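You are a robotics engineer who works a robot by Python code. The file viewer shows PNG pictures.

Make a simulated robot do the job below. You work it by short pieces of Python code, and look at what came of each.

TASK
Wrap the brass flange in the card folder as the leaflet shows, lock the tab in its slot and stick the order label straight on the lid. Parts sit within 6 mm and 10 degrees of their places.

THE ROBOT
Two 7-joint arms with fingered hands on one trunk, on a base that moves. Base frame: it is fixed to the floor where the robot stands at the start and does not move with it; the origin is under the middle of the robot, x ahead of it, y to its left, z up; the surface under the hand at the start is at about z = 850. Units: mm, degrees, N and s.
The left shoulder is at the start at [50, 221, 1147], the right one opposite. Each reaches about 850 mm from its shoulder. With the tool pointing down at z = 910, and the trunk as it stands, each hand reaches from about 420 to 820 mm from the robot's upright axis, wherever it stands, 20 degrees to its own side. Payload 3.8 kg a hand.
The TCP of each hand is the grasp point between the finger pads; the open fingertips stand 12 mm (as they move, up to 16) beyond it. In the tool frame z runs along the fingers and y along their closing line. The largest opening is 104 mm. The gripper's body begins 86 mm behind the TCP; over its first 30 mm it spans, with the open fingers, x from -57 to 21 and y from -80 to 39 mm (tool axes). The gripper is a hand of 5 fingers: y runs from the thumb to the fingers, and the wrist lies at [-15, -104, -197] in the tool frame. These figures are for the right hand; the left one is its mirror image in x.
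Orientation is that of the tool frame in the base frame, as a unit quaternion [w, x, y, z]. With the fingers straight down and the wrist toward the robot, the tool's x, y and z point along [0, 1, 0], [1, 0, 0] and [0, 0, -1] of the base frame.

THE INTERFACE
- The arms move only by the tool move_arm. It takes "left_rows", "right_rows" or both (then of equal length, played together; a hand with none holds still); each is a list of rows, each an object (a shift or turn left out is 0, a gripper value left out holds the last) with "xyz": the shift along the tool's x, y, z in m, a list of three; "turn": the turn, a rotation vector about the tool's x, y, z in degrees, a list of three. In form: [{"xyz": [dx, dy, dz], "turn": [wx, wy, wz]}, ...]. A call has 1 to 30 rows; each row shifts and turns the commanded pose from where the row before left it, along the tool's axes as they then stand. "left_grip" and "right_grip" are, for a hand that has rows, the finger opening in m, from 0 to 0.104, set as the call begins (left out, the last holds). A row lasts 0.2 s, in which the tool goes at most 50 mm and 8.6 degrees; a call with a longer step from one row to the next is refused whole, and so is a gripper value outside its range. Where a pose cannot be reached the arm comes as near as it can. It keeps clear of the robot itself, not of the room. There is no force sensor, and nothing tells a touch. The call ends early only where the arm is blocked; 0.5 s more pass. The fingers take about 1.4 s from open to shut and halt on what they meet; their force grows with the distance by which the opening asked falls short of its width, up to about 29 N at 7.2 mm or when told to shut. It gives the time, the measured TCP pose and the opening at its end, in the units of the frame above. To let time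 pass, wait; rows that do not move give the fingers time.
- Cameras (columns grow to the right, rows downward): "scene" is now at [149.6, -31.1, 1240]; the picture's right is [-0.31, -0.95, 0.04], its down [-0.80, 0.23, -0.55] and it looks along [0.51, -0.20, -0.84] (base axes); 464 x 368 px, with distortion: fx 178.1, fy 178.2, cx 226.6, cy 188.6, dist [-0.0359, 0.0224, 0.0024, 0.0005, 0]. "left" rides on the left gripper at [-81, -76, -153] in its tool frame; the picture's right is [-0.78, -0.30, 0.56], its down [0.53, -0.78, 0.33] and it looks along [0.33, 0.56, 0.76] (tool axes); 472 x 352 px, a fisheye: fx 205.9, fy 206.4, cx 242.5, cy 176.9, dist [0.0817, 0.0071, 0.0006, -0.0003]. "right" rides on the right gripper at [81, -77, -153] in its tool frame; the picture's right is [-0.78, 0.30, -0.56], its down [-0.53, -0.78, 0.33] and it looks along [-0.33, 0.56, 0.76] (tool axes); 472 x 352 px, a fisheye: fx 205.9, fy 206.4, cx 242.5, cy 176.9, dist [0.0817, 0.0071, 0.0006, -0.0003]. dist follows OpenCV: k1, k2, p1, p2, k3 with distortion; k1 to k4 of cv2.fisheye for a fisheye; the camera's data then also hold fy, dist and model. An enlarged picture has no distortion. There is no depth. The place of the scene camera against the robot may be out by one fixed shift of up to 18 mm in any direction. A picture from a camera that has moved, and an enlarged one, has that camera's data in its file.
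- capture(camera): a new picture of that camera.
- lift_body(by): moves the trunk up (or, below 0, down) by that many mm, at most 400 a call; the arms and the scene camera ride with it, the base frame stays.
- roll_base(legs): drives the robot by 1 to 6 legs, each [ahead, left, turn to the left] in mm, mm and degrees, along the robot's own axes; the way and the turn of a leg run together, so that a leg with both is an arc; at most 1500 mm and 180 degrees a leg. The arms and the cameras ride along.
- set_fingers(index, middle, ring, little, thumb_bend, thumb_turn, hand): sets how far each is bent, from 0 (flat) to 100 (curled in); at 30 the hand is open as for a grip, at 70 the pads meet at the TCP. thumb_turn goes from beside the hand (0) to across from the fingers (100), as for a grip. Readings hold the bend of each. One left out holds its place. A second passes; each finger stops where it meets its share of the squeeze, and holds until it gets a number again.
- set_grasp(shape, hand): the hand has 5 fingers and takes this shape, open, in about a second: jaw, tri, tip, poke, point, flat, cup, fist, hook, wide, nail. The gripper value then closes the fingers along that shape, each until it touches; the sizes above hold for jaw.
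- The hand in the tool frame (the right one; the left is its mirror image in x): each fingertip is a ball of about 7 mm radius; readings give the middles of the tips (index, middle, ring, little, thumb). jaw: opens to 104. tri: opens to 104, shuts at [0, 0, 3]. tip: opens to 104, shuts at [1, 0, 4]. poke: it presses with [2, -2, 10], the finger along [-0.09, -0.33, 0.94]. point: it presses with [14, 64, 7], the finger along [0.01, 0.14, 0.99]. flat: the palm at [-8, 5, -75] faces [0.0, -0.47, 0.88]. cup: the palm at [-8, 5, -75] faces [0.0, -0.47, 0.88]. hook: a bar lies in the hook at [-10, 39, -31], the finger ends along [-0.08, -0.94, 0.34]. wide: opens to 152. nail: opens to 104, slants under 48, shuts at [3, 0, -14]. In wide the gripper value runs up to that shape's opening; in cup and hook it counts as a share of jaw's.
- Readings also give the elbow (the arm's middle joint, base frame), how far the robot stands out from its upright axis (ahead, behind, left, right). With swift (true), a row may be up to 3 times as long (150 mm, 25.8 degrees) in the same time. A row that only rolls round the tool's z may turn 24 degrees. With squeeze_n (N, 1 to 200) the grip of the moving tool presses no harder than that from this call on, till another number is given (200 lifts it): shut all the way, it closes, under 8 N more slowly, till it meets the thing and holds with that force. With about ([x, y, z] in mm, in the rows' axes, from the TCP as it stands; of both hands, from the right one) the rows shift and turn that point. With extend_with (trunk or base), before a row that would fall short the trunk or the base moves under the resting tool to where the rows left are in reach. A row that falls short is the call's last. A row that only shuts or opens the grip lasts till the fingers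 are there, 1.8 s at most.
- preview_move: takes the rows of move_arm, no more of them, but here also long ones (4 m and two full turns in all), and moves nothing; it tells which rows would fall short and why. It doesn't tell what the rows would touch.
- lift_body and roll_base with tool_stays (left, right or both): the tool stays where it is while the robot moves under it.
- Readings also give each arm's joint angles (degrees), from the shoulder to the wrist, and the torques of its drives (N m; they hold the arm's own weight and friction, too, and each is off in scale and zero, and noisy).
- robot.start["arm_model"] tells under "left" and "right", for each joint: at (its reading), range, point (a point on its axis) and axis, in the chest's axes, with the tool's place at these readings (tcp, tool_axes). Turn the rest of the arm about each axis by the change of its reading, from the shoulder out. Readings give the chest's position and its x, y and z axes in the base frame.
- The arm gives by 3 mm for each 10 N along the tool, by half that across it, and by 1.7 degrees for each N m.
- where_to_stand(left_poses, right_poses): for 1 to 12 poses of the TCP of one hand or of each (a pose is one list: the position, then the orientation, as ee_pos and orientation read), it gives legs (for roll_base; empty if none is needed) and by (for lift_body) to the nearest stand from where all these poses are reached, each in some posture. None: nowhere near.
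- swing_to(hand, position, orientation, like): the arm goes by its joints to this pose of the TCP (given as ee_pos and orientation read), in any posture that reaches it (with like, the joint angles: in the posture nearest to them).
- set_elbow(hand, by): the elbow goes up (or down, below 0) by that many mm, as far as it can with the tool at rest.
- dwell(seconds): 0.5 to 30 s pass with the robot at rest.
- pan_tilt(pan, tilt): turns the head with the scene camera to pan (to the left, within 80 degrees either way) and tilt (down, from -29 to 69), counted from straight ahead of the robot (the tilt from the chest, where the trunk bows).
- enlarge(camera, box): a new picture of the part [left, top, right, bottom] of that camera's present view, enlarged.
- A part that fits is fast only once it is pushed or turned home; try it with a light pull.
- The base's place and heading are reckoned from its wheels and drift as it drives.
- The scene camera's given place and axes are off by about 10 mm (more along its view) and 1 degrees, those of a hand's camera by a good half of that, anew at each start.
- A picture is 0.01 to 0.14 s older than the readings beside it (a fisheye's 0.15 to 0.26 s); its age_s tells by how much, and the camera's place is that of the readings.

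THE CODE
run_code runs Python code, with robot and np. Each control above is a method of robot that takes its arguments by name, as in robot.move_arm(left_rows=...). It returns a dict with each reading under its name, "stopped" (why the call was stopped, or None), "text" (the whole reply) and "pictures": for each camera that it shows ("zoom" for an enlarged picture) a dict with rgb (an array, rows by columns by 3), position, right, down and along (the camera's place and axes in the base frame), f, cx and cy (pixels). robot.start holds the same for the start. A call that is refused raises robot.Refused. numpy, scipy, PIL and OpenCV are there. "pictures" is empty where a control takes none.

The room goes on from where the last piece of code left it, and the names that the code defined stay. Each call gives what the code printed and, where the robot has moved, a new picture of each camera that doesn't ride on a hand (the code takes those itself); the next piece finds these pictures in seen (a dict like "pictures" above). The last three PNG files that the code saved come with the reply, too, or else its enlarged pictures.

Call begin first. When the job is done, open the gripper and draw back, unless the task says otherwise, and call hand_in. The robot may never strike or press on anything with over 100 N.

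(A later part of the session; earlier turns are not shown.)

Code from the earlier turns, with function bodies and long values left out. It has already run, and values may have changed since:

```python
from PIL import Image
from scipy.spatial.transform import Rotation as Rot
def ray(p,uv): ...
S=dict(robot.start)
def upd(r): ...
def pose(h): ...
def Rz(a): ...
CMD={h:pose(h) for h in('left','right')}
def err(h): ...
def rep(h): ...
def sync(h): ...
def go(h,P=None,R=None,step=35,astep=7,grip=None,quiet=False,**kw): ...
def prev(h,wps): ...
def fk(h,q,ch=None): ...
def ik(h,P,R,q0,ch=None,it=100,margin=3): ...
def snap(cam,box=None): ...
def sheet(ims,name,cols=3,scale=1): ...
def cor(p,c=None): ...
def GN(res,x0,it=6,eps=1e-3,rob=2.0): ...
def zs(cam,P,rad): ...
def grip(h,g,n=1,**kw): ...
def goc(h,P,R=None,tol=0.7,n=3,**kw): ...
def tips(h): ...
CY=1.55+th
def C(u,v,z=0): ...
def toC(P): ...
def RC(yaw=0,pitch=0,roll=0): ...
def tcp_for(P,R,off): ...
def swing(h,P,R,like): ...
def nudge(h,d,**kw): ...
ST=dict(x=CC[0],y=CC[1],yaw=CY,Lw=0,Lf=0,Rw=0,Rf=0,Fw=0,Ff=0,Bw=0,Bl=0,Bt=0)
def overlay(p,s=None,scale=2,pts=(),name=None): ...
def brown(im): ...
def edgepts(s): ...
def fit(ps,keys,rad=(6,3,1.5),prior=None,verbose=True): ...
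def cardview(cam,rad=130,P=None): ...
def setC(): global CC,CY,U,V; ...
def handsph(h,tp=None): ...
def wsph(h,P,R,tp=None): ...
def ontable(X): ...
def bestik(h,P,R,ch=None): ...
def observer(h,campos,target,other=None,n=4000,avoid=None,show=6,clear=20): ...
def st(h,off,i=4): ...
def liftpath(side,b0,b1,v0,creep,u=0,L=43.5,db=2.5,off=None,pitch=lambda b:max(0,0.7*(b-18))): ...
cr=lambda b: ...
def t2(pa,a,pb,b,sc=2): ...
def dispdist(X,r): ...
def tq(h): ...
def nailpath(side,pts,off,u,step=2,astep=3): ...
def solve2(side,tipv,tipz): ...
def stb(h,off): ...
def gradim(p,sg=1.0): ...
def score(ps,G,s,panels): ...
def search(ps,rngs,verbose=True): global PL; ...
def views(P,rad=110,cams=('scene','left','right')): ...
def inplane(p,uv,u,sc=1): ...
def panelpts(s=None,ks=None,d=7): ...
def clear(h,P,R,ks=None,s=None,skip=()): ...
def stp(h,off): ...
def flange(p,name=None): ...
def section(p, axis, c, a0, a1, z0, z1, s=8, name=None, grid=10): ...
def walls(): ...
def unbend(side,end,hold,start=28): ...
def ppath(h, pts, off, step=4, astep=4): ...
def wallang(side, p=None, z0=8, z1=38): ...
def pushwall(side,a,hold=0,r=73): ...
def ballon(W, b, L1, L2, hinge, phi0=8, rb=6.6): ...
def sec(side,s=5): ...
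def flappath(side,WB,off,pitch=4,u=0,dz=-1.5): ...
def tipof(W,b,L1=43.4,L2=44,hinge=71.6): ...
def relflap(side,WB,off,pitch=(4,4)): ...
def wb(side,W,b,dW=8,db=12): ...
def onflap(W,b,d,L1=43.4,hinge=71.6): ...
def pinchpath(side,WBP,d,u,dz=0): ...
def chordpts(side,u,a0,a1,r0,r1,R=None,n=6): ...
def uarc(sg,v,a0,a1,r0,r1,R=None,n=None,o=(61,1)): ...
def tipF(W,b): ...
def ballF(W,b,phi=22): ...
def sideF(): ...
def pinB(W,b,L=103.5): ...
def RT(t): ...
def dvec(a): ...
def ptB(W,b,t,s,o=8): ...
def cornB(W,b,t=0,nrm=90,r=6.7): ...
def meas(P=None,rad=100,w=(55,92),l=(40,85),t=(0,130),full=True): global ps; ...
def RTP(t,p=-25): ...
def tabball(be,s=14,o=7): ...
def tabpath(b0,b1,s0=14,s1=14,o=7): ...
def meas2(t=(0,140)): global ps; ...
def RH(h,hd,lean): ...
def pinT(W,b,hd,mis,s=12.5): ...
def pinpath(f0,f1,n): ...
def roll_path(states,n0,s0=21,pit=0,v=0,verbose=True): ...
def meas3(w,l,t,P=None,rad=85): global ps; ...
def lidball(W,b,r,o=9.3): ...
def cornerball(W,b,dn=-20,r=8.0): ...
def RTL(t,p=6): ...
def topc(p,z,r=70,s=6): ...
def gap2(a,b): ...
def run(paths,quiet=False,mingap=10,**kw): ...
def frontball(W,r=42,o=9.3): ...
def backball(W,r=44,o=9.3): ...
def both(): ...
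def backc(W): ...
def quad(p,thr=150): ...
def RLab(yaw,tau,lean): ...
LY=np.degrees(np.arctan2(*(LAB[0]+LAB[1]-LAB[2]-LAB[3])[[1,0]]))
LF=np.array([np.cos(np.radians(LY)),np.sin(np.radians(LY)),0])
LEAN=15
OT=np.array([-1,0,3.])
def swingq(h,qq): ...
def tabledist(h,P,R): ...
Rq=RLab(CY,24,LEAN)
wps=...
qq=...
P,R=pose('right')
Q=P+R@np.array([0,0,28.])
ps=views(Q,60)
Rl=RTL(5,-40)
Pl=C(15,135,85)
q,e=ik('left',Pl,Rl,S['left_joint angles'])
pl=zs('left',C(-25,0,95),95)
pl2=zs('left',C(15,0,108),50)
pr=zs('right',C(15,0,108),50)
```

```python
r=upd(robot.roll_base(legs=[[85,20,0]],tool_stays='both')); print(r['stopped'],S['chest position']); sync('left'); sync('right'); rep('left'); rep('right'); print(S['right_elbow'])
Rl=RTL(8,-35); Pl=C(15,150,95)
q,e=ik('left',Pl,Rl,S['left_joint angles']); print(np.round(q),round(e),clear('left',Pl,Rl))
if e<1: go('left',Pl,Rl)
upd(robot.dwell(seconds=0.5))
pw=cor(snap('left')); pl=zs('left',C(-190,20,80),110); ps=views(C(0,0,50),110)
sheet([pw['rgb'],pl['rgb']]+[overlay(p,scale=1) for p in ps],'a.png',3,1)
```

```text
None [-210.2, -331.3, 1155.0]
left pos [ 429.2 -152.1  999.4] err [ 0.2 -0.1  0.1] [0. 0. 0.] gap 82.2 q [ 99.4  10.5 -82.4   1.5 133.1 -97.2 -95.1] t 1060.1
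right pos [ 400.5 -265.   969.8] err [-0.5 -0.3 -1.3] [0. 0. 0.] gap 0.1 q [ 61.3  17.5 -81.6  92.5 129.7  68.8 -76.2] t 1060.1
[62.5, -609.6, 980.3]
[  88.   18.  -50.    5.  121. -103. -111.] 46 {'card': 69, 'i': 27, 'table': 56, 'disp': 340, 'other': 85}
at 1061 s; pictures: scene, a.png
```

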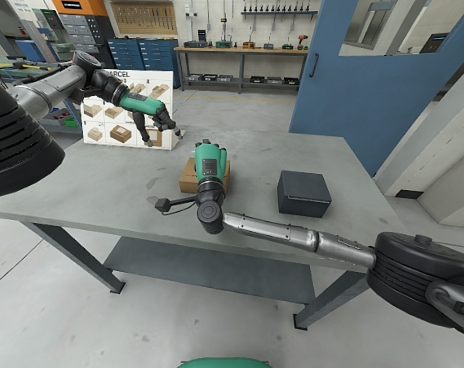

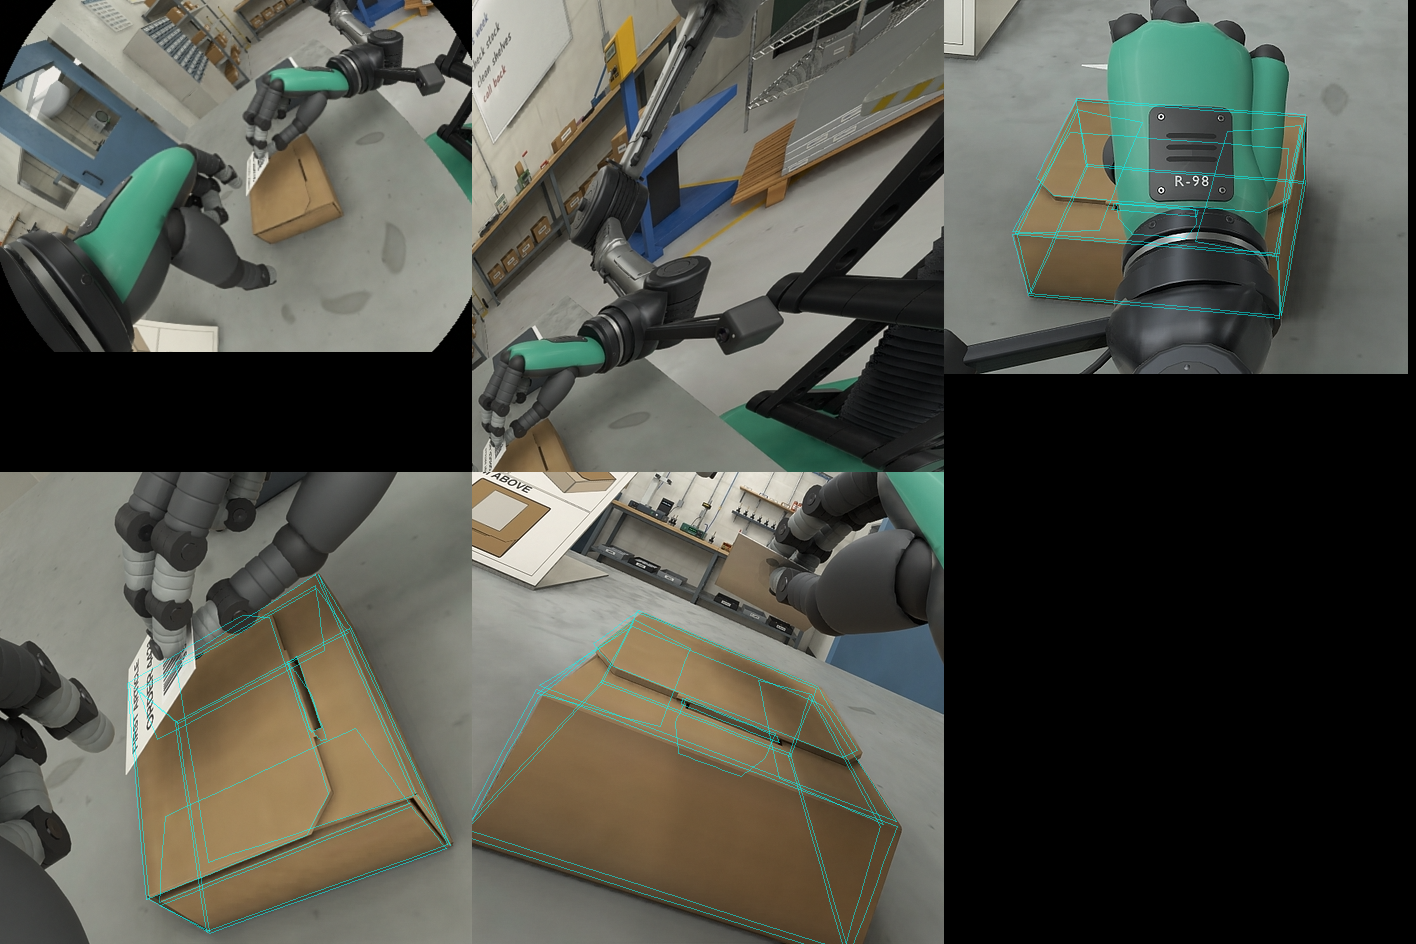

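```python
print([l for l in r['text'].split('\n') if not l.startswith(('left_','right_'))])
go('left',np.array([340,-100,1020.]),RC(-75,-8),step=15,astep=3)
r=upd(robot.roll_base(legs=[[85,20,0]],tool_stays='right')); print(r['stopped'],S['chest position'],[l for l in r['text'].split('\n') if not l.startswith(('left_','right_'))]); sync('left'); sync('right'); rep('left'); rep('right'); print(S['right_elbow'])
```

```text
['clock: 1060.1', 'trunk travel left (down, up): [-227.0, 229.0]', 'robot x, y, heading: [-220.5, -330.0, 0.3]', 'stands out: [711.0, 391.0, 379.0, 356.0]', 'chest position: [-210.2, -331.3, 1155.0]', 'chest axes: [[0.9903, 0.0037, -0.1387], [-0.0037, 1.0, 0.0], [0.1387, 0.0005, 0.9903]]', 'head pan, tilt: [-0.1, 35.0]', 'cut short: leg 1']
STOPPED None ['left hand out of reach, approached as far as the arm can: row 1 (row 1: joint 4 at its end (1 is at the shoulder); short by 12.0 mm and 1.0 degrees)']
left pos [ 428.7 -149.3 1000. ] err [ 0.7  1.9 -0.3] [0. 0. 0.] gap 82.2 q [ 99.4  11.2 -82.3   2.7 133.  -96.9 -94.7] t 1061.1
None [-128.9, -312.2, 1154.3] ['clock: 1063.8', 'trunk travel left (down, up): [-227.0, 229.0]', 'robot x, y, heading: [-140.6, -311.2, 0.1]', 'stands out: [711.0, 360.0, 380.0, 373.0]', 'chest position: [-128.9, -312.2, 1154.3]', 'chest axes: [[0.9903, 0.0023, -0.1389], [-0.0023, 1.0, 0.0002], [0.1389, 0.0002, 0.9903]]', 'head pan, tilt: [-0.1, 35.0]']
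left pos [ 510.4 -132.7  998.2] err [ 1.  -0.2 -1.1] [0. 0. 0.] gap 82.2 q [ 99.4  10.4 -82.3   1.1 133.  -97.3 -95.3] t 1063.8
right pos [ 397.2 -265.7  971.2] err [ 0.3 -0.1  0.5] [0. 0. 0.] gap 0.1 q [ 55.7  25.1 -84.4 110.8 126.2  78.2 -82. ] t 1063.8
[114.0, -630.4, 965.8]
at 1064 s; pictures: scene
```

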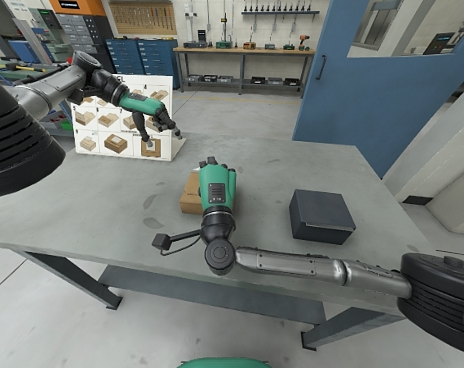

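```python
Rl=RC(-75,-8); swing('left',np.array([430,-110,1020.]),Rl,[100,45,-88,75,125,-72,-55])
r=upd(robot.set_elbow(hand='right',by=90)); print(r['stopped'],S['right_elbow']); rep('right')
Rl=RTL(5,-35); Pl=C(15,150,95)
q,e=ik('left',Pl,Rl,S['left_joint angles']); print(np.round(q),round(e),clear('left',Pl,Rl), prev('left',[(Pl,Rl)]).split('\n')[0])
```

```text
ik [ 93.  51. -73.  74. 122. -78. -60.] 0.0
left pos [ 429.8 -109.5 1021.3] err [-0.2  0.5  1.3] [ 0.2  0.  -0.2] gap 82.2 q [ 90.5  49.6 -68.7  73.8 119.1 -79.6 -58.8] t 1066.3
cmd check [ 0.   0.3 -0.1]
None [174.7, -619.6, 1051.5]
right pos [ 396.8 -265.6  971.4] err [-0.1 -0.   0.7] [ 0.1 -0.2 -0.1] gap 0.1 q [  79.6   22.9 -107.2  110.9  141.1   92.5  -68.4] t 1067.6
[ 72.  33. -47.  43. 127. -95. -95.] 0 {'card': 69, 'i': 27, 'table': 56, 'disp': 340, 'other': 87} every row is in reach
at 1068 s; pictures: scene
```

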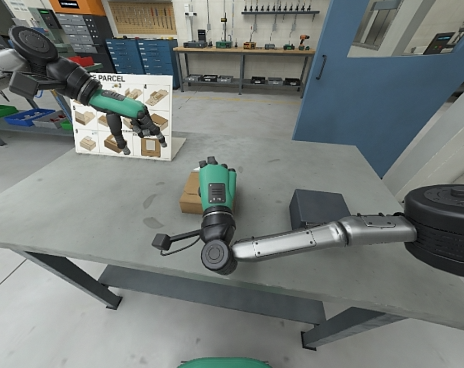

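```python
go('left',Pl,Rl); upd(robot.dwell(seconds=0.5))
ps=views(C(0,0,45),110); 
for p in ps:
    s0=dict(ST); fit([p],['x','y','yaw'],rad=(6,3,1.5)); ST.update(s0)
fit(ps,['x','y','yaw'],rad=(6,3,1.5)); setC()
pl2=zs('left',C(10,0,108),58); pr2=zs('right',C(10,0,108),58); pwr=zs('left',C(-190,20,70),90)
sheet([overlay(p,scale=1) for p in ps]+[pwr['rgb']],'b.png',4,1); sheet([pl2,pr2],'a.png',2,2)
```

```text
left pos [ 449.5 -121.   945. ] err [ 2.  -1.8 -0.5] [0.  0.1 0.1] gap 82.2 q [ 76.2  35.1 -58.6  41.2 136.7 -92.9 -97.9] t 1069.0
{'x': (412.6, 0.1), 'y': (-266.2, 0.1), 'yaw': (-5.9, 0.1)} n 82 med 0.47
{'x': (412.0, 0.1), 'y': (-266.3, 0.1), 'yaw': (-7.0, 0.1)} n 116 med 0.48
{'x': (412.6, 0.1), 'y': (-267.2, 0.1), 'yaw': (-6.6, 0.1)} n 130 med 0.34
{'x': (412.1, 0.0), 'y': (-266.7, 0.0), 'yaw': (-6.4, 0.0)} n 334 med 0.39
at 1070 s; pictures: scene, b.png, a.png
```

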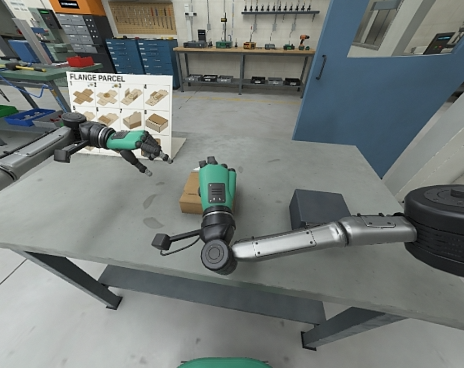

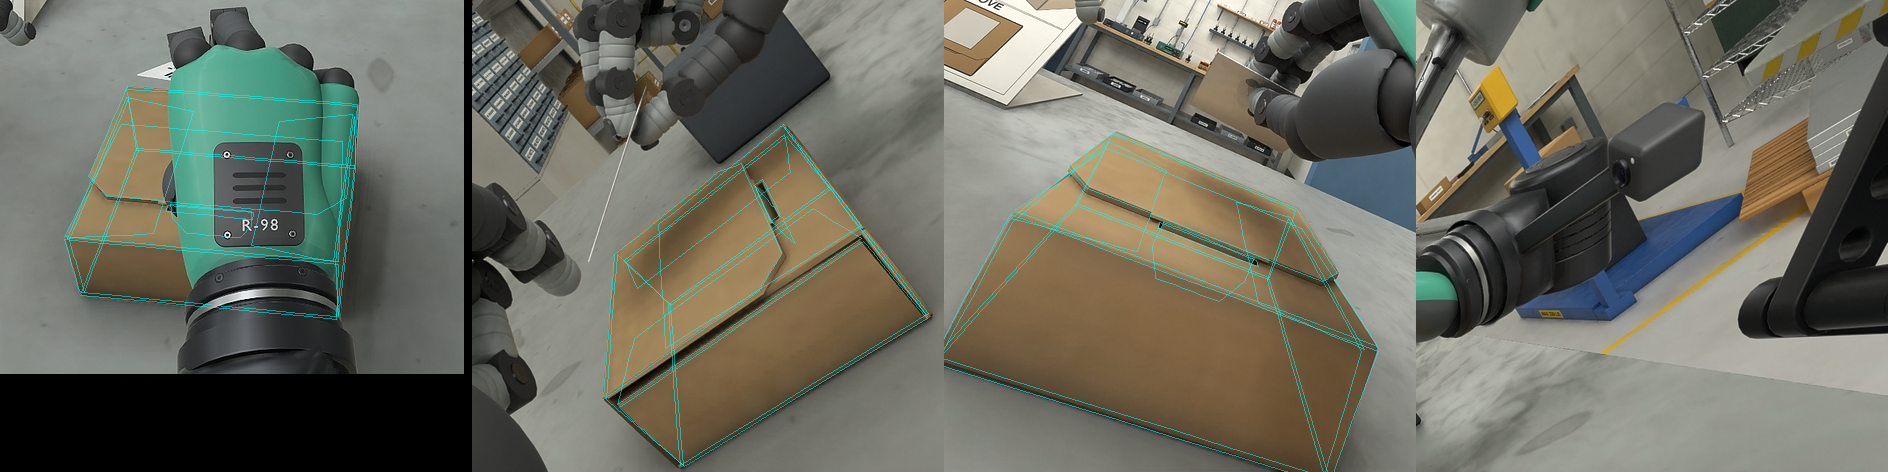

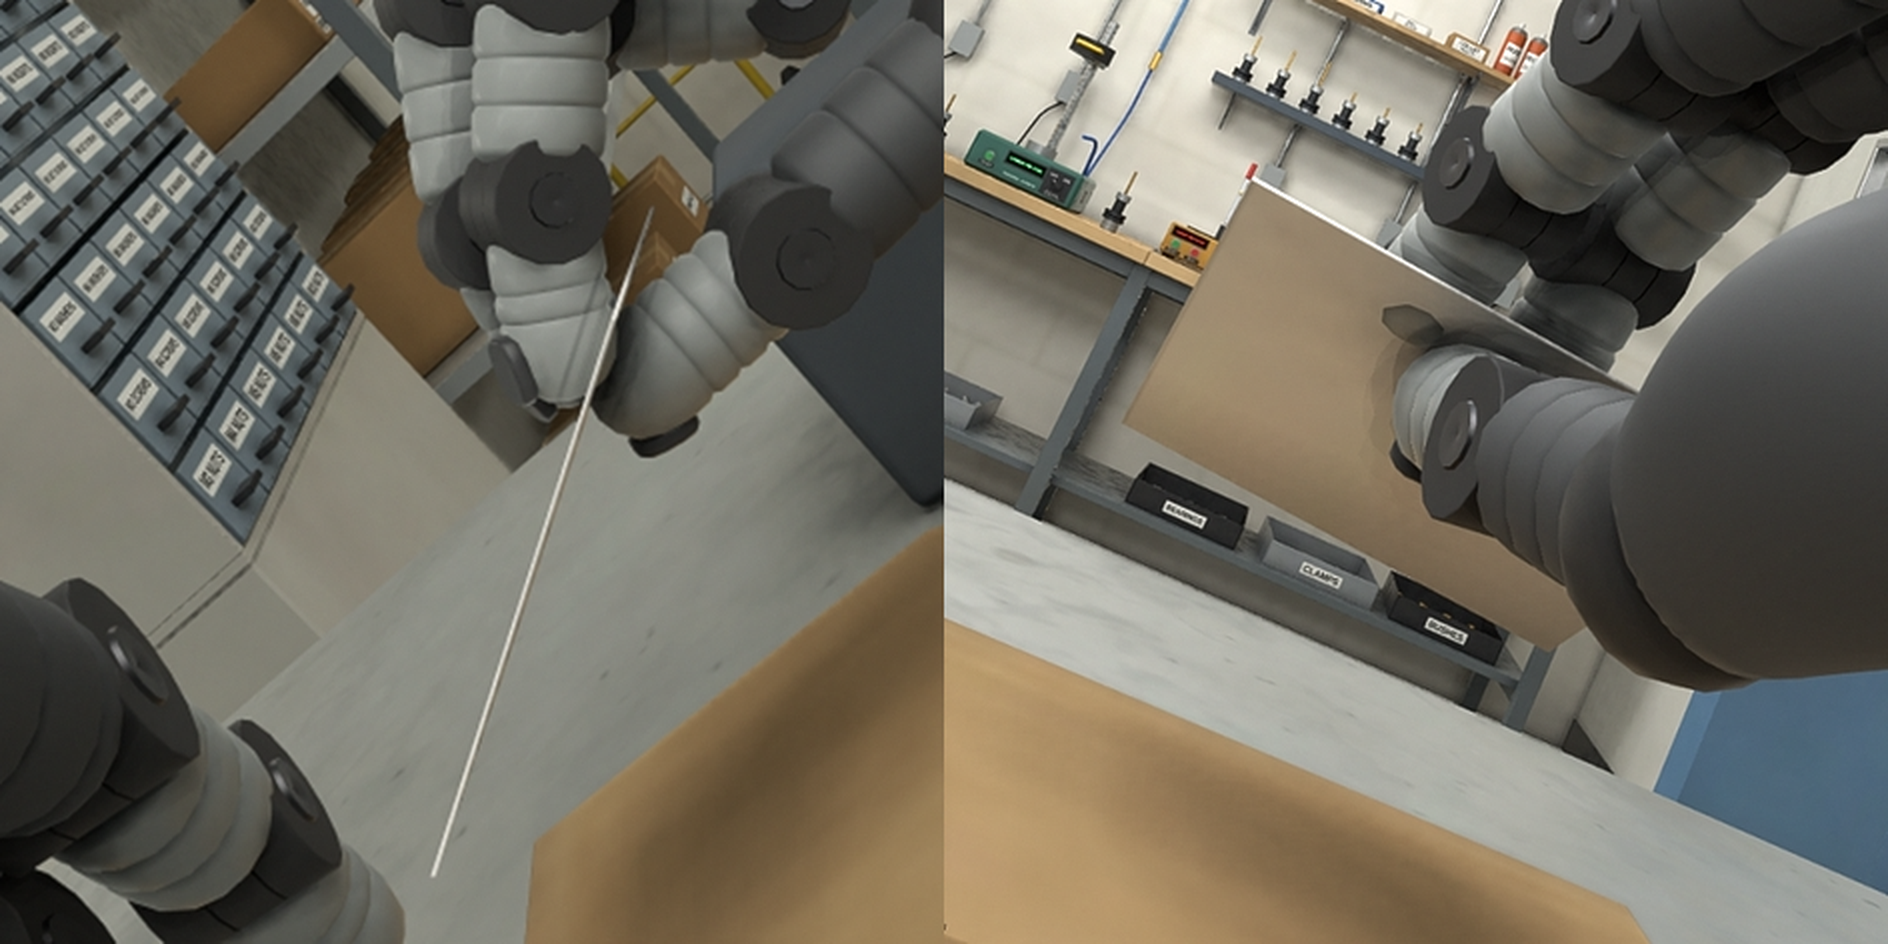

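```python
wr=toC(fk('right',S['right_joint angles'])[2][5]); print(wr)
section(pwr,'v',wr[1],-300,-130,0,180,4,'b.png')
go('left',C(110,95,140),RTL(18,-5)); upd(robot.dwell(seconds=0.5))
pl3=zs('left',C(10,0,108),58); pt=zs('left',C(5,0,60),100)
sheet([pl3,pt],'a.png',2,2)
```

```text
[-229.1  -63.7  102.1]
left pos [ 532.6 -183.4  991.5] err [0.5 1.3 1. ] [ 0.1  0.4 -0.1] gap 82.2 q [ 93.3  25.8 -71.8  45.5 114.5 -76.  -87.6] t 1071.0
at 1072 s; pictures: scene, b.png, a.png
```

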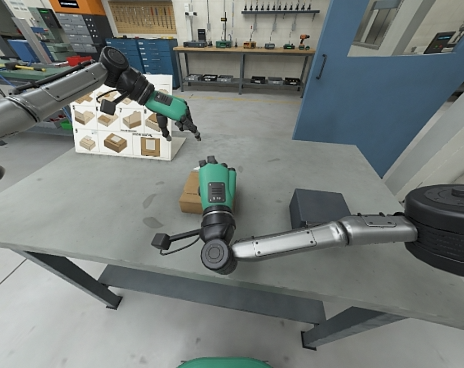

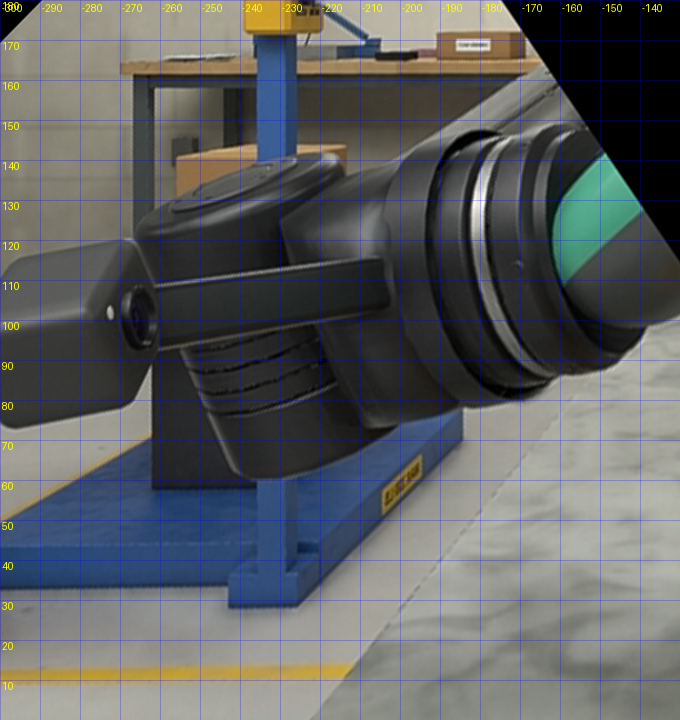

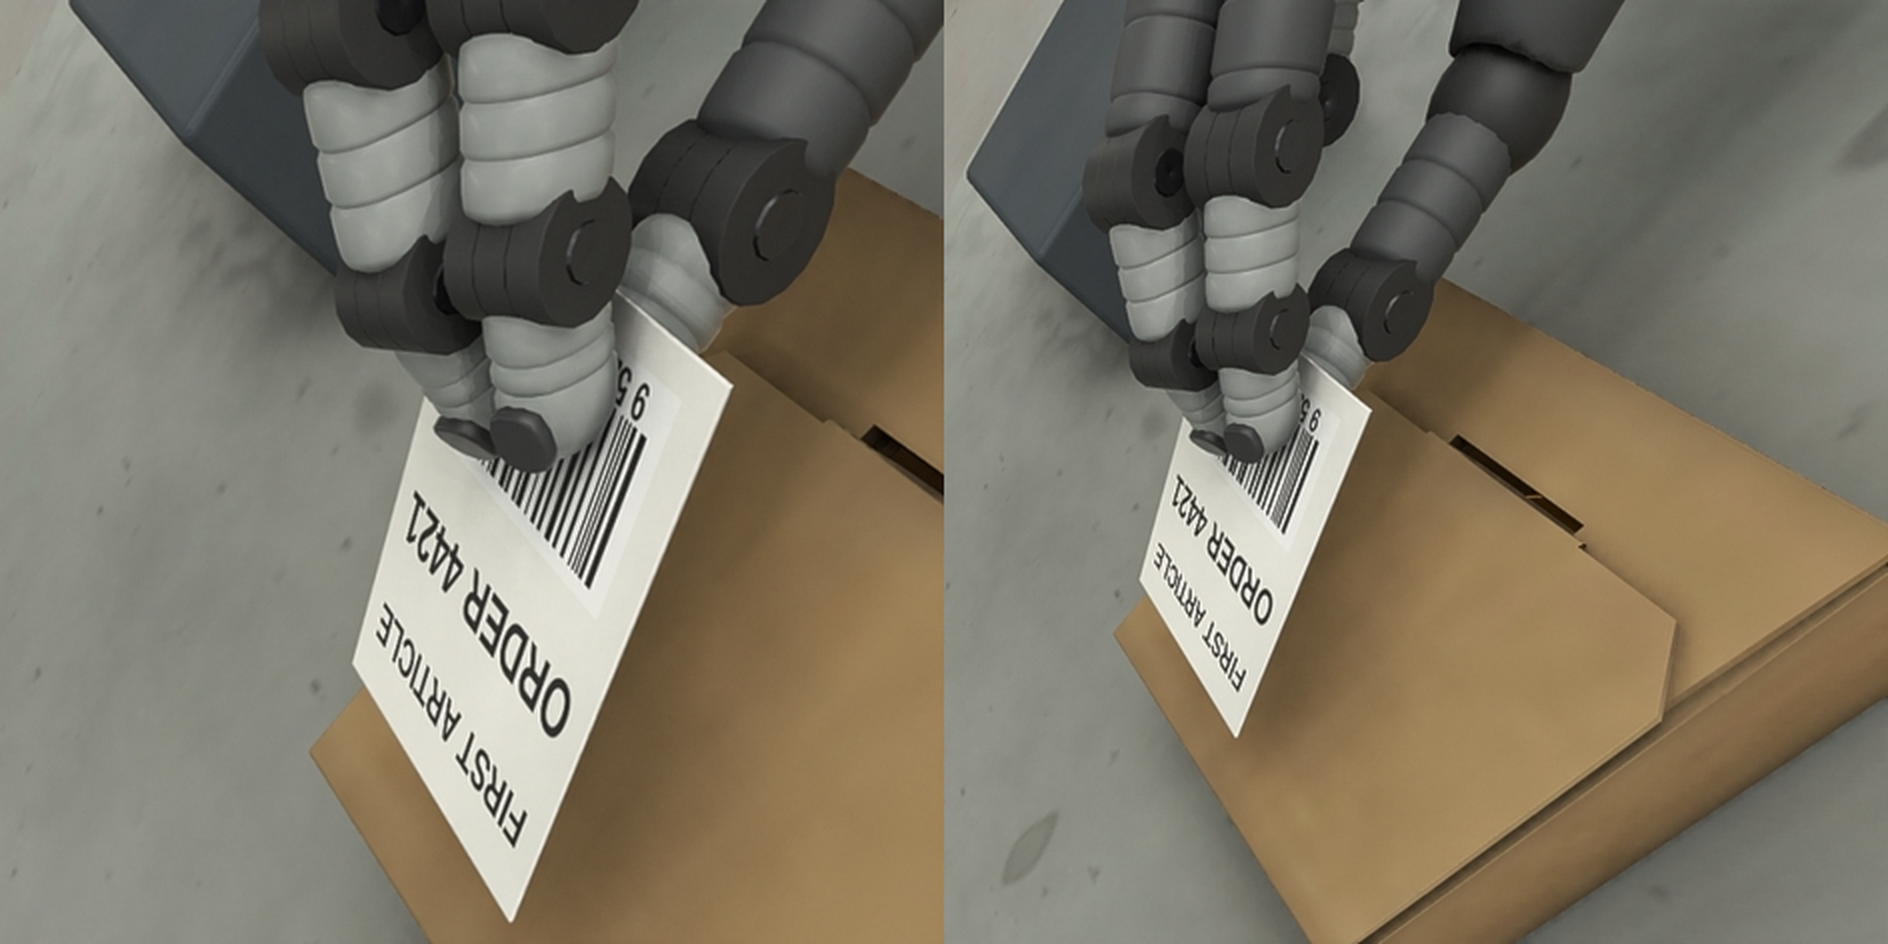

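```python
LCN={'fl':np.array([35,35,0.]),'fr':np.array([35,-35,0.]),'nl':np.array([-35,35,0.]),'nr':np.array([-35,-35,0.])}
def px(a,b,sc=2,ox=0): return np.array([(a-ox)/sc-0.5,b/sc-0.5])
obs=[(pr2,'nl',px(1253,181,2,944)),(pr2,'fl',px(1126,423,2,944)),(pr2,'fr',px(1549,652,2,944)),
     (pl2,'fl',px(434,877)),(pl2,'nr',px(651,208)),
     (pl3,'nl',px(733,386)),(pl3,'fl',px(512,922)),(pl3,'fr',px(352,664))]
def labpose(x): return C(*x[:3]),Rz(CY)@Rot.from_euler('ZYX',x[3:],degrees=True).as_matrix()
def fitlab(obs,x0):
    def res(x):
        c,M=labpose(x); return np.concatenate([np.cross(c+M@LCN[k]-p['position'],ray(p,uv[None])[0]) for p,k,uv in obs])/0.7
    x,rr,sd=GN(res,np.array(x0,float)); print('centre',np.round(x[:3],1),'yaw,pitch,roll',np.round(x[3:],1),'sd',np.round(sd,1),'res',np.round(np.linalg.norm(rr.reshape(-1,3),axis=1)*.7,1)); return x
xl=fitlab(obs,[10,0,108,0,30,0]); fitlab(obs[:3]+obs[3:5],xl); fitlab(obs[3:],xl)
c,M=labpose(xl); P,R=pose('right'); LH=(R.T@(c-P),R.T@M); print({k:toC(c+M@v) for k,v in LCN.items()}); print([np.round(M.T@(t-c),1) for t in tips('right')[[0,1,4]]])
```

```text
centre [  5.8  -1.3 107.3] yaw,pitch,roll [ 0.6 30.7  4.3] sd [0.3 0.4 0.3 0.5 0.5 0.5] res [0.3 1.1 0.2 0.3 0.5 0.8 0.7 0.6]
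centre [  6.3  -1.8 107.6] yaw,pitch,roll [ 0.5 30.7  4.4] sd [0.5 0.4 0.3 0.7 0.6 0.6] res [0.2 0.5 0.2 0.3 0.1]
centre [  5.6  -0.1 107.8] yaw,pitch,roll [ 0.8 30.8  4.3] sd [0.4 0.9 0.6 0.6 0.6 0.7] res [0.2 0.5 0.2 0.2 0.3]
{'fl': array([36.8, 33.9, 91.7]), 'fr': array([ 34.9, -35.9,  87.2]), 'nl': array([-23.4,  33.3, 127.5]), 'nr': array([-25.3, -36.6, 123. ])}
[array([-25. ,  11.6,   5.5]), array([-19.8,  -5.8,   5.5]), array([-23. ,   1.9,  -6.4])]
at 1072 s; pictures: none, as the robot has not moved
```

```python
def handfor(ufar,v,zfar,pitch,yaw=0,roll=0):
    M=Rz(CY)@Rot.from_euler('ZYX',[yaw,pitch,roll],degrees=True).as_matrix(); c=C(ufar,v,zfar)-M@np.array([35,0,0.]); R=M@LH[1].T; return c-R@LH[0],R
P1,R1=handfor(50.5,0,57,31.5)
Pe=P1+C(-4.2,0,-14)-C(0,0,0); print(tabledist('right',P1,R1),tabledist('right',Pe,R1),np.round(R1[:,2],2),prev('right',[(P1,R1),(Pe,R1)]).split('\n')[0])
go('right',P1+[0,0,15],R1,step=6,astep=2,quiet=True); goc('right',P1,R1,step=3,tol=0.5); upd(robot.dwell(seconds=0.5))
def labnow():
    P,R=pose('right'); c=P+R@LH[0]; M=R@LH[1]; return np.array([c+M@LCN[k] for k in ('fl','fr','nr','nl')])
print(np.round([toC(x) for x in labnow()],1))
pt=zs('left',C(15,0,55),90); pr2=zs('right',C(15,0,60),70)
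sheet([overlay(pt,scale=2,pts=labnow()),overlay(pr2,scale=2,pts=labnow())],'a.png',2,1); Image.fromarray(topc(pt,52.5,80,6)).save('b.png')
```

```text
(32, 24) (18, 24) [ 0.9  0.1 -0.4] every row is in reach
right at [ 411.2 -267.1  938.3] off [-0.3 -1.7 -0.7] cmd [ 412.  -264.7  938. ] rot [ 0.3 -0.2 -0. ]
[[ 50.5  33.7  56.7]
 [ 50.4 -36.3  56.3]
 [ -9.4 -36.5  92.7]
 [ -9.3  33.5  93.1]]
at 1077 s; pictures: scene, a.png, b.png
```

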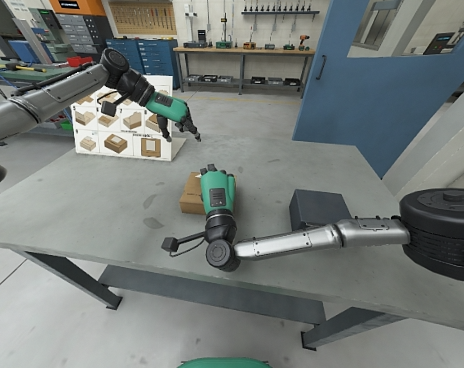

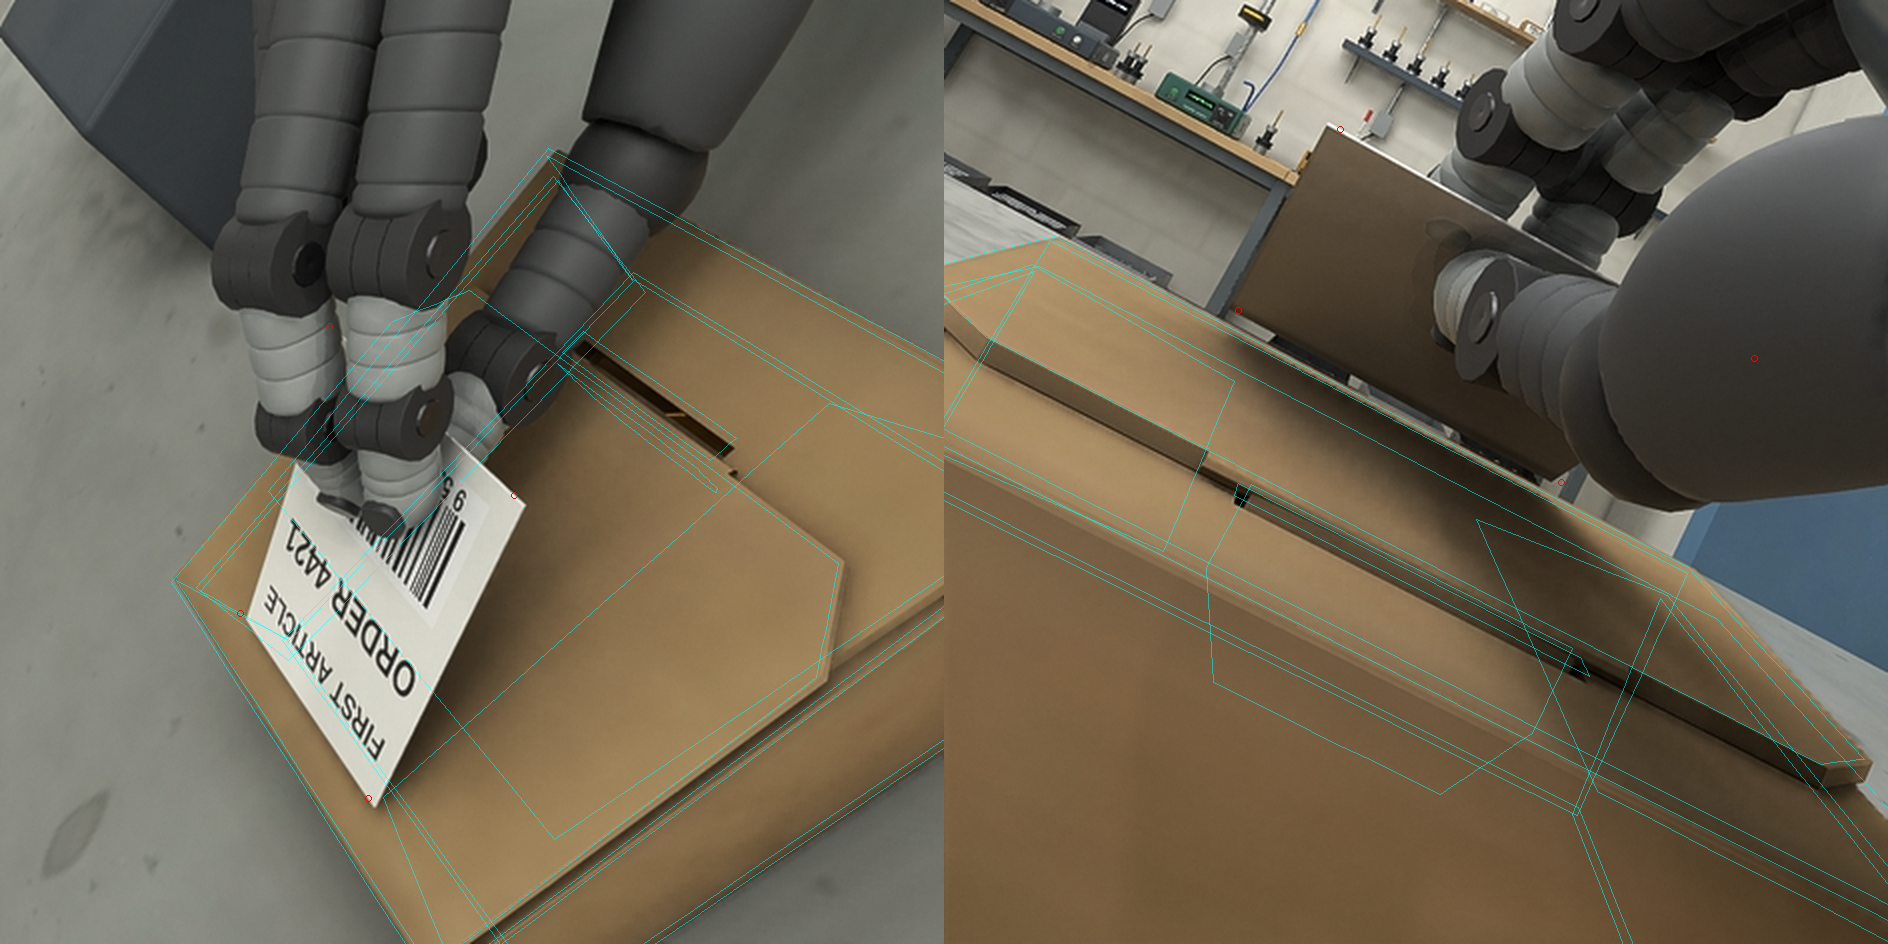

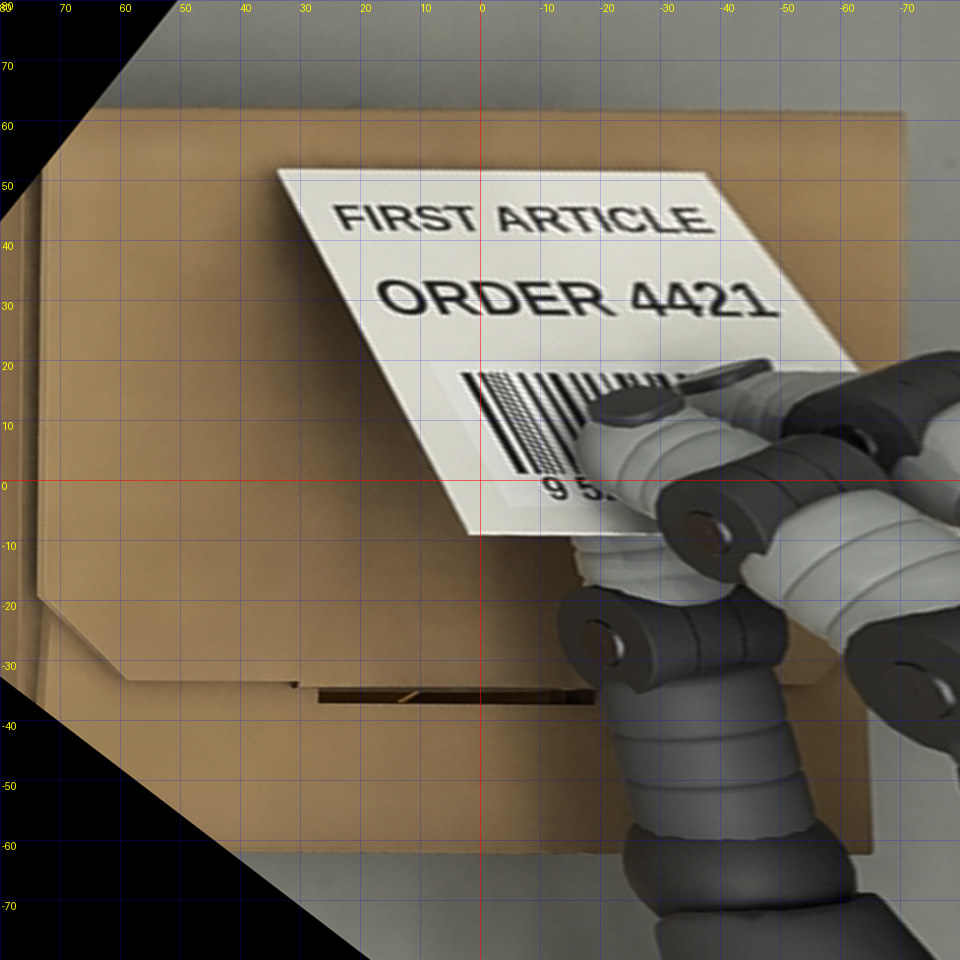

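```python
nudge('right',[-2.2,0,0],step=1)
P0=CMD['right'][0].copy(); R1=CMD['right'][1]; d=lambda u,z: Rz(CY)@np.array([u,0,z])
path=[(P0+d(0,-z),R1) for z in (1,2,3,4)]
for th in np.linspace(31.3,21,9)[1:]:
    path.append((P0+d(-58*(np.cos(np.radians(th))-np.cos(np.radians(31.3))),-4-58*(np.sin(np.radians(31.3))-np.sin(np.radians(th)))),R1))
run({'right':path}); upd(robot.dwell(seconds=0.5)); print(np.round([toC(t) for t in tips('right')[[0,1,4]]],1),S['right_joint torques'])
pt=zs('left',C(15,0,55),90); pr2=zs('right',C(15,0,60),70)
sheet([pt,pr2],'a.png',2,2); Image.fromarray(topc(pt,52.5,80,6)).save('b.png')
```

```text
right pos [ 405.5 -263.1  926.3] err [0.2 0.8 1.7] [ 0.3 -0.2 -0. ] gap 0.1 q [  76.8   21.7 -109.9  104.7  138.8   88.7  -66.2] t 1080.1
[[-4.  13.4 80.1]
 [ 0.7 -4.3 76.7]
 [-7.8  2.7 68.8]] [13.64, -0.6, 7.7, 2.12, -1.02, 0.29, -0.21]
at 1081 s; pictures: scene, a.png, b.png
```

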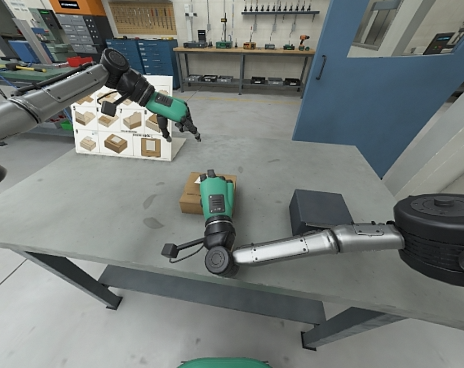

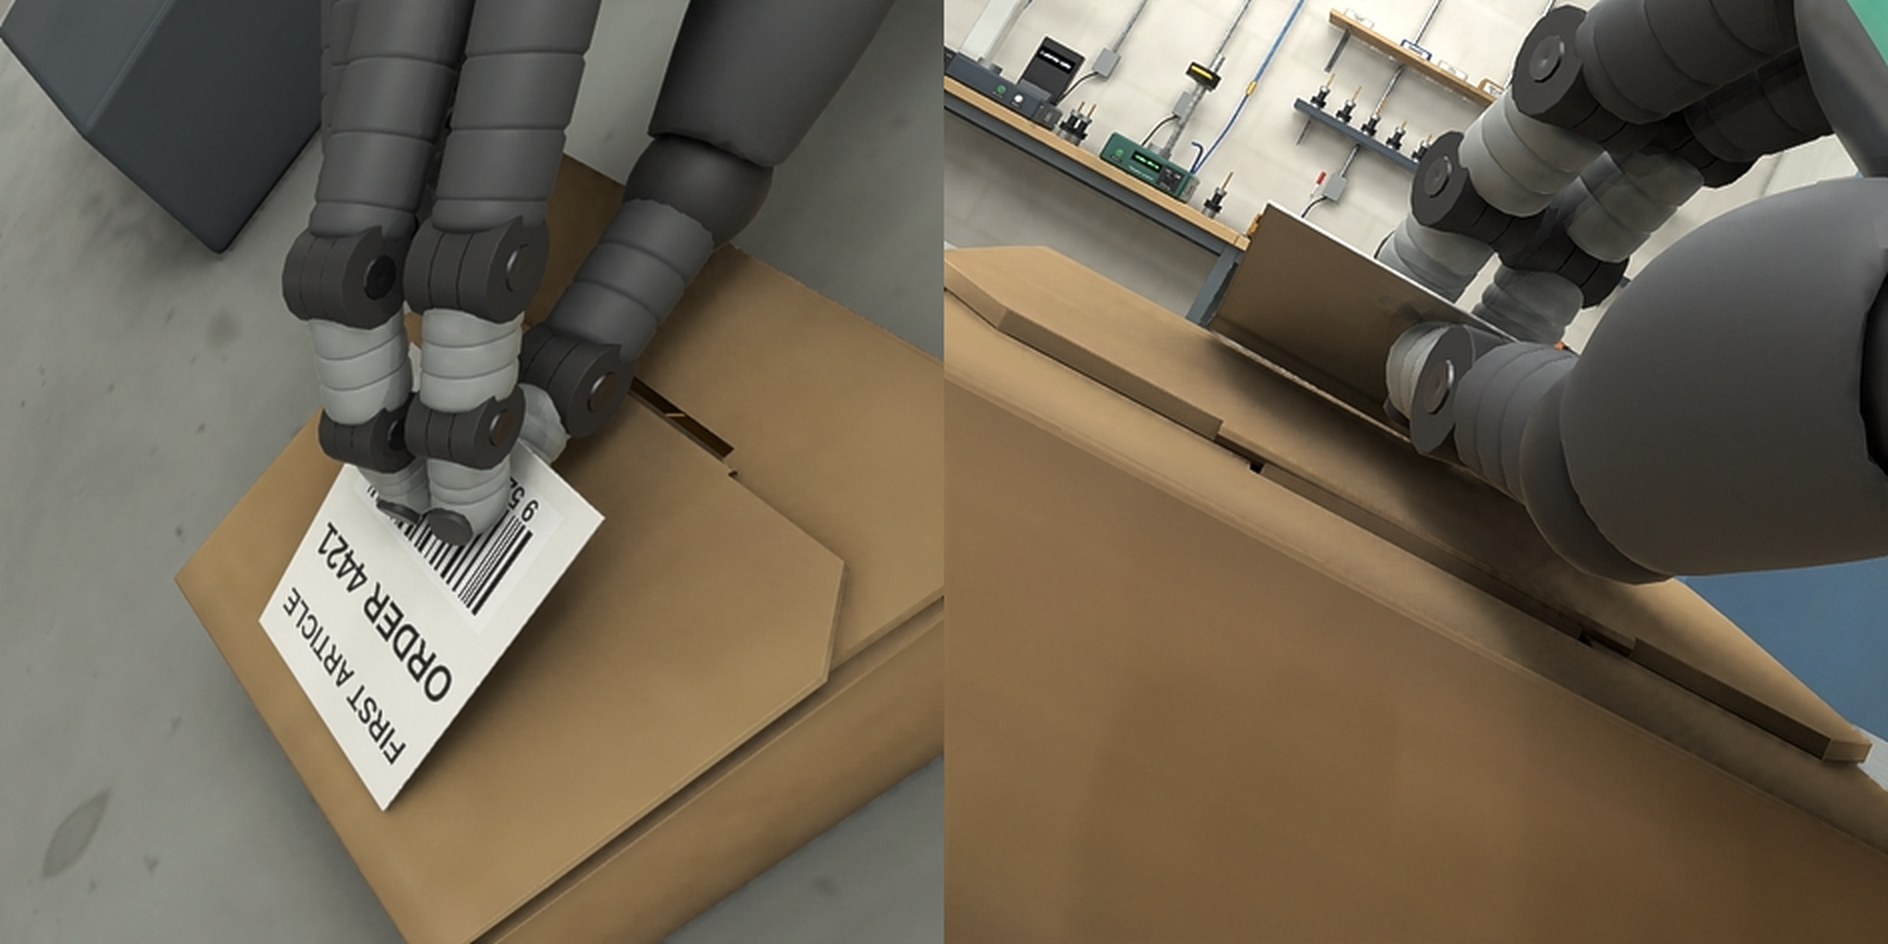

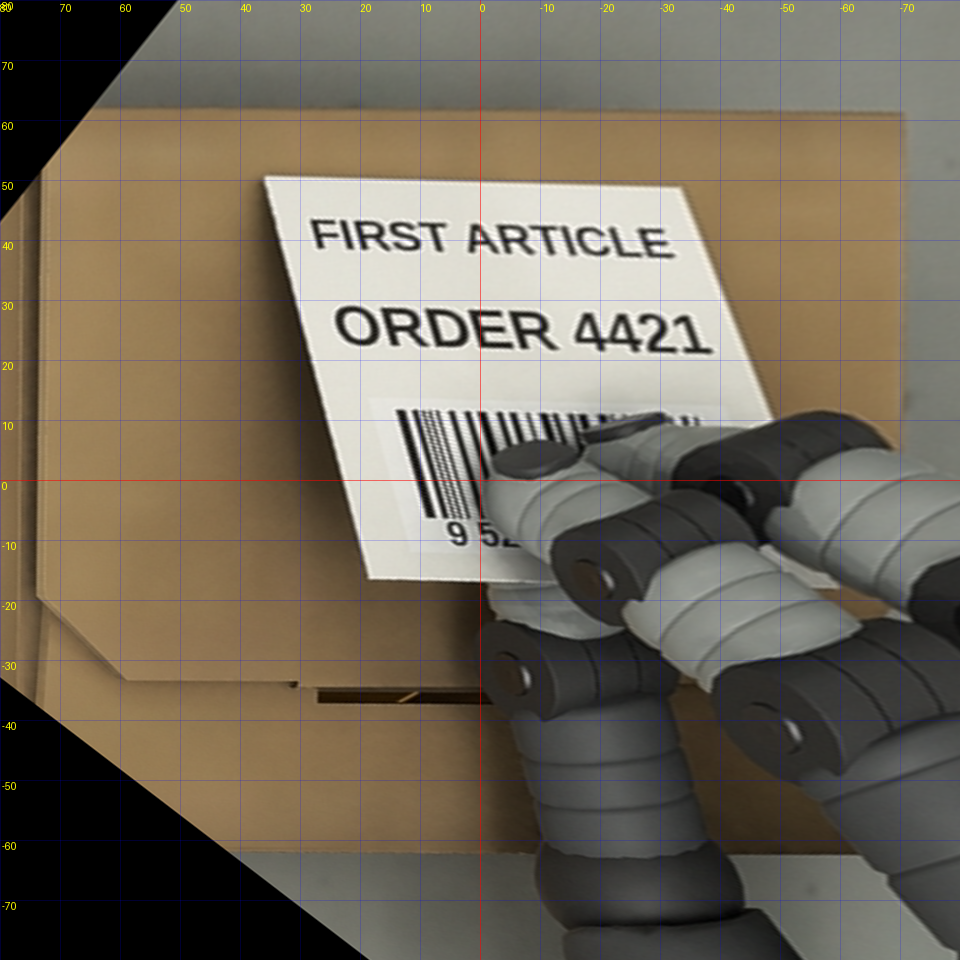

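```python
P,R=CMD['right']; A=C(49.2,0,52); Q=Rz(1.1)
go('right',A+Q@(P-A)+d(-0.5,0),Q@R,step=0.5,astep=0.4,quiet=True); upd(robot.dwell(seconds=0.5))
pt=zs('left',C(15,0,55),90); im1=topc(pt,52.5,80,6)
grip('left',32,n=5); print(S['left_fingertips'])
FT=np.array(S['left_fingertips']); OP=(FT[0]+FT[4])/2; print(OP)
Rl=RTL(5,0); Ppin=tcp_for(C(48,0,52.5+0.8+1.5+8.5),Rl,OP)
print(gap2((Ppin,Rl),CMD['right']),prev('left',[(Ppin+[0,0,40],Rl),(Ppin,Rl)]).split('\n')[0],np.round(ik('left',Ppin,Rl,S['left_joint angles'])[0]))
Image.fromarray(im1).save('b.png')
```

```text
[[0.5, 22.8, 4.1], [9.4, -2.6, -46.3], [25.3, -6.8, -55.0], [35.6, -7.4, -62.6], [0.4, -24.1, 2.6]]
[ 0.5 -0.7  3.3]
26.976535691292256 every row is in reach [ 85.  23. -73.  61. 105. -73. -66.]
at 1084 s; pictures: scene, b.png
```

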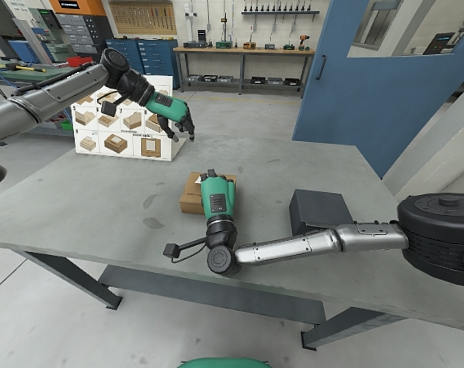

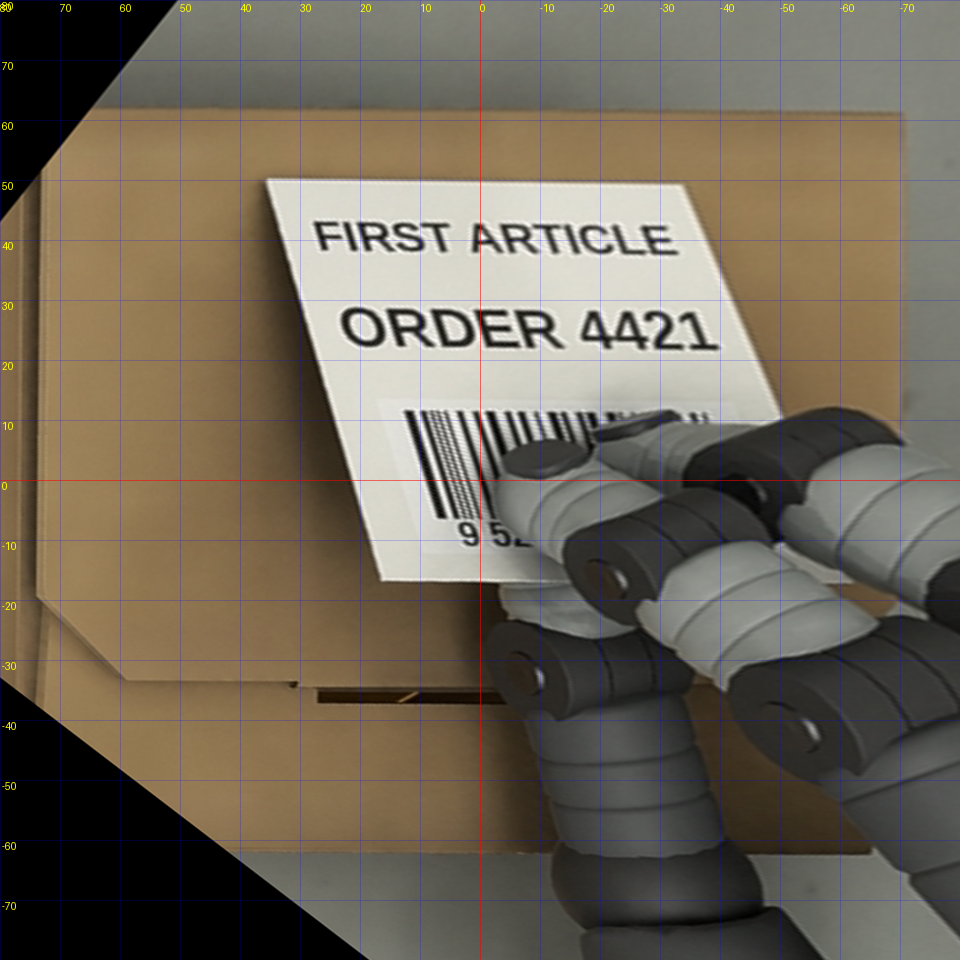

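```python
Rl=RTL(5,-3); Ppin=tcp_for(C(46.5,0.5,63),Rl,OP)
go('left',Ppin+d(25,60),Rl,step=15,quiet=True); go('left',Ppin+d(3,20),Rl,step=8,quiet=True); goc('left',Ppin+d(0,5),Rl,step=3)
def stl(): print(np.round([toC(t) for t in tips('left')[[0,4]]],1).tolist(),toC(CMD['left'][0]+CMD['left'][1]@OP),S['left_joint torques'])
stl()
for i in range(4):
    nudge('left',[0,0,-1.5]); stl()
pt=zs('left',C(30,0,55),65); pr2=zs('right',C(30,0,60),60); p3=zs('scene',C(20,0,55),90)
sheet([pt,pr2,p3],'a.png',3,1.3)
```

```text
left at [ 458.1 -272.7  922.3] off [ 0.5 -0.9  0.5] cmd [ 458.4 -272.   921.7] rot [ 0.1 -0.2 -0.2]
[[47.1, -23.8, 68.9], [47.2, 23.2, 68.0]] [47.3  0.4 67.9] [26.08, -1.1, 5.84, 1.58, 1.09, 0.35, 0.05]
[[47.0, -23.9, 67.9], [47.1, 23.1, 67.0]] [47.3  0.4 66.4] [26.45, -0.77, 6.36, 2.17, 0.84, 0.34, -0.07]
[[48.8, -24.3, 65.8], [49.0, 22.7, 64.9]] [47.3  0.4 64.9] [25.77, -0.74, 6.15, 1.79, 0.98, 0.23, 0.02]
[[45.9, -24.4, 65.4], [47.2, 22.2, 63.6]] [47.3  0.4 63.4] [24.61, -0.27, 5.26, 1.63, 0.89, 0.18, 0.01]
[[45.9, -24.1, 65.2], [47.3, 22.5, 63.4]] [47.3  0.4 61.9] [22.99, -1.62, 5.08, 0.71, 0.7, 0.33, -0.1]
at 1092 s; pictures: scene, a.png
```

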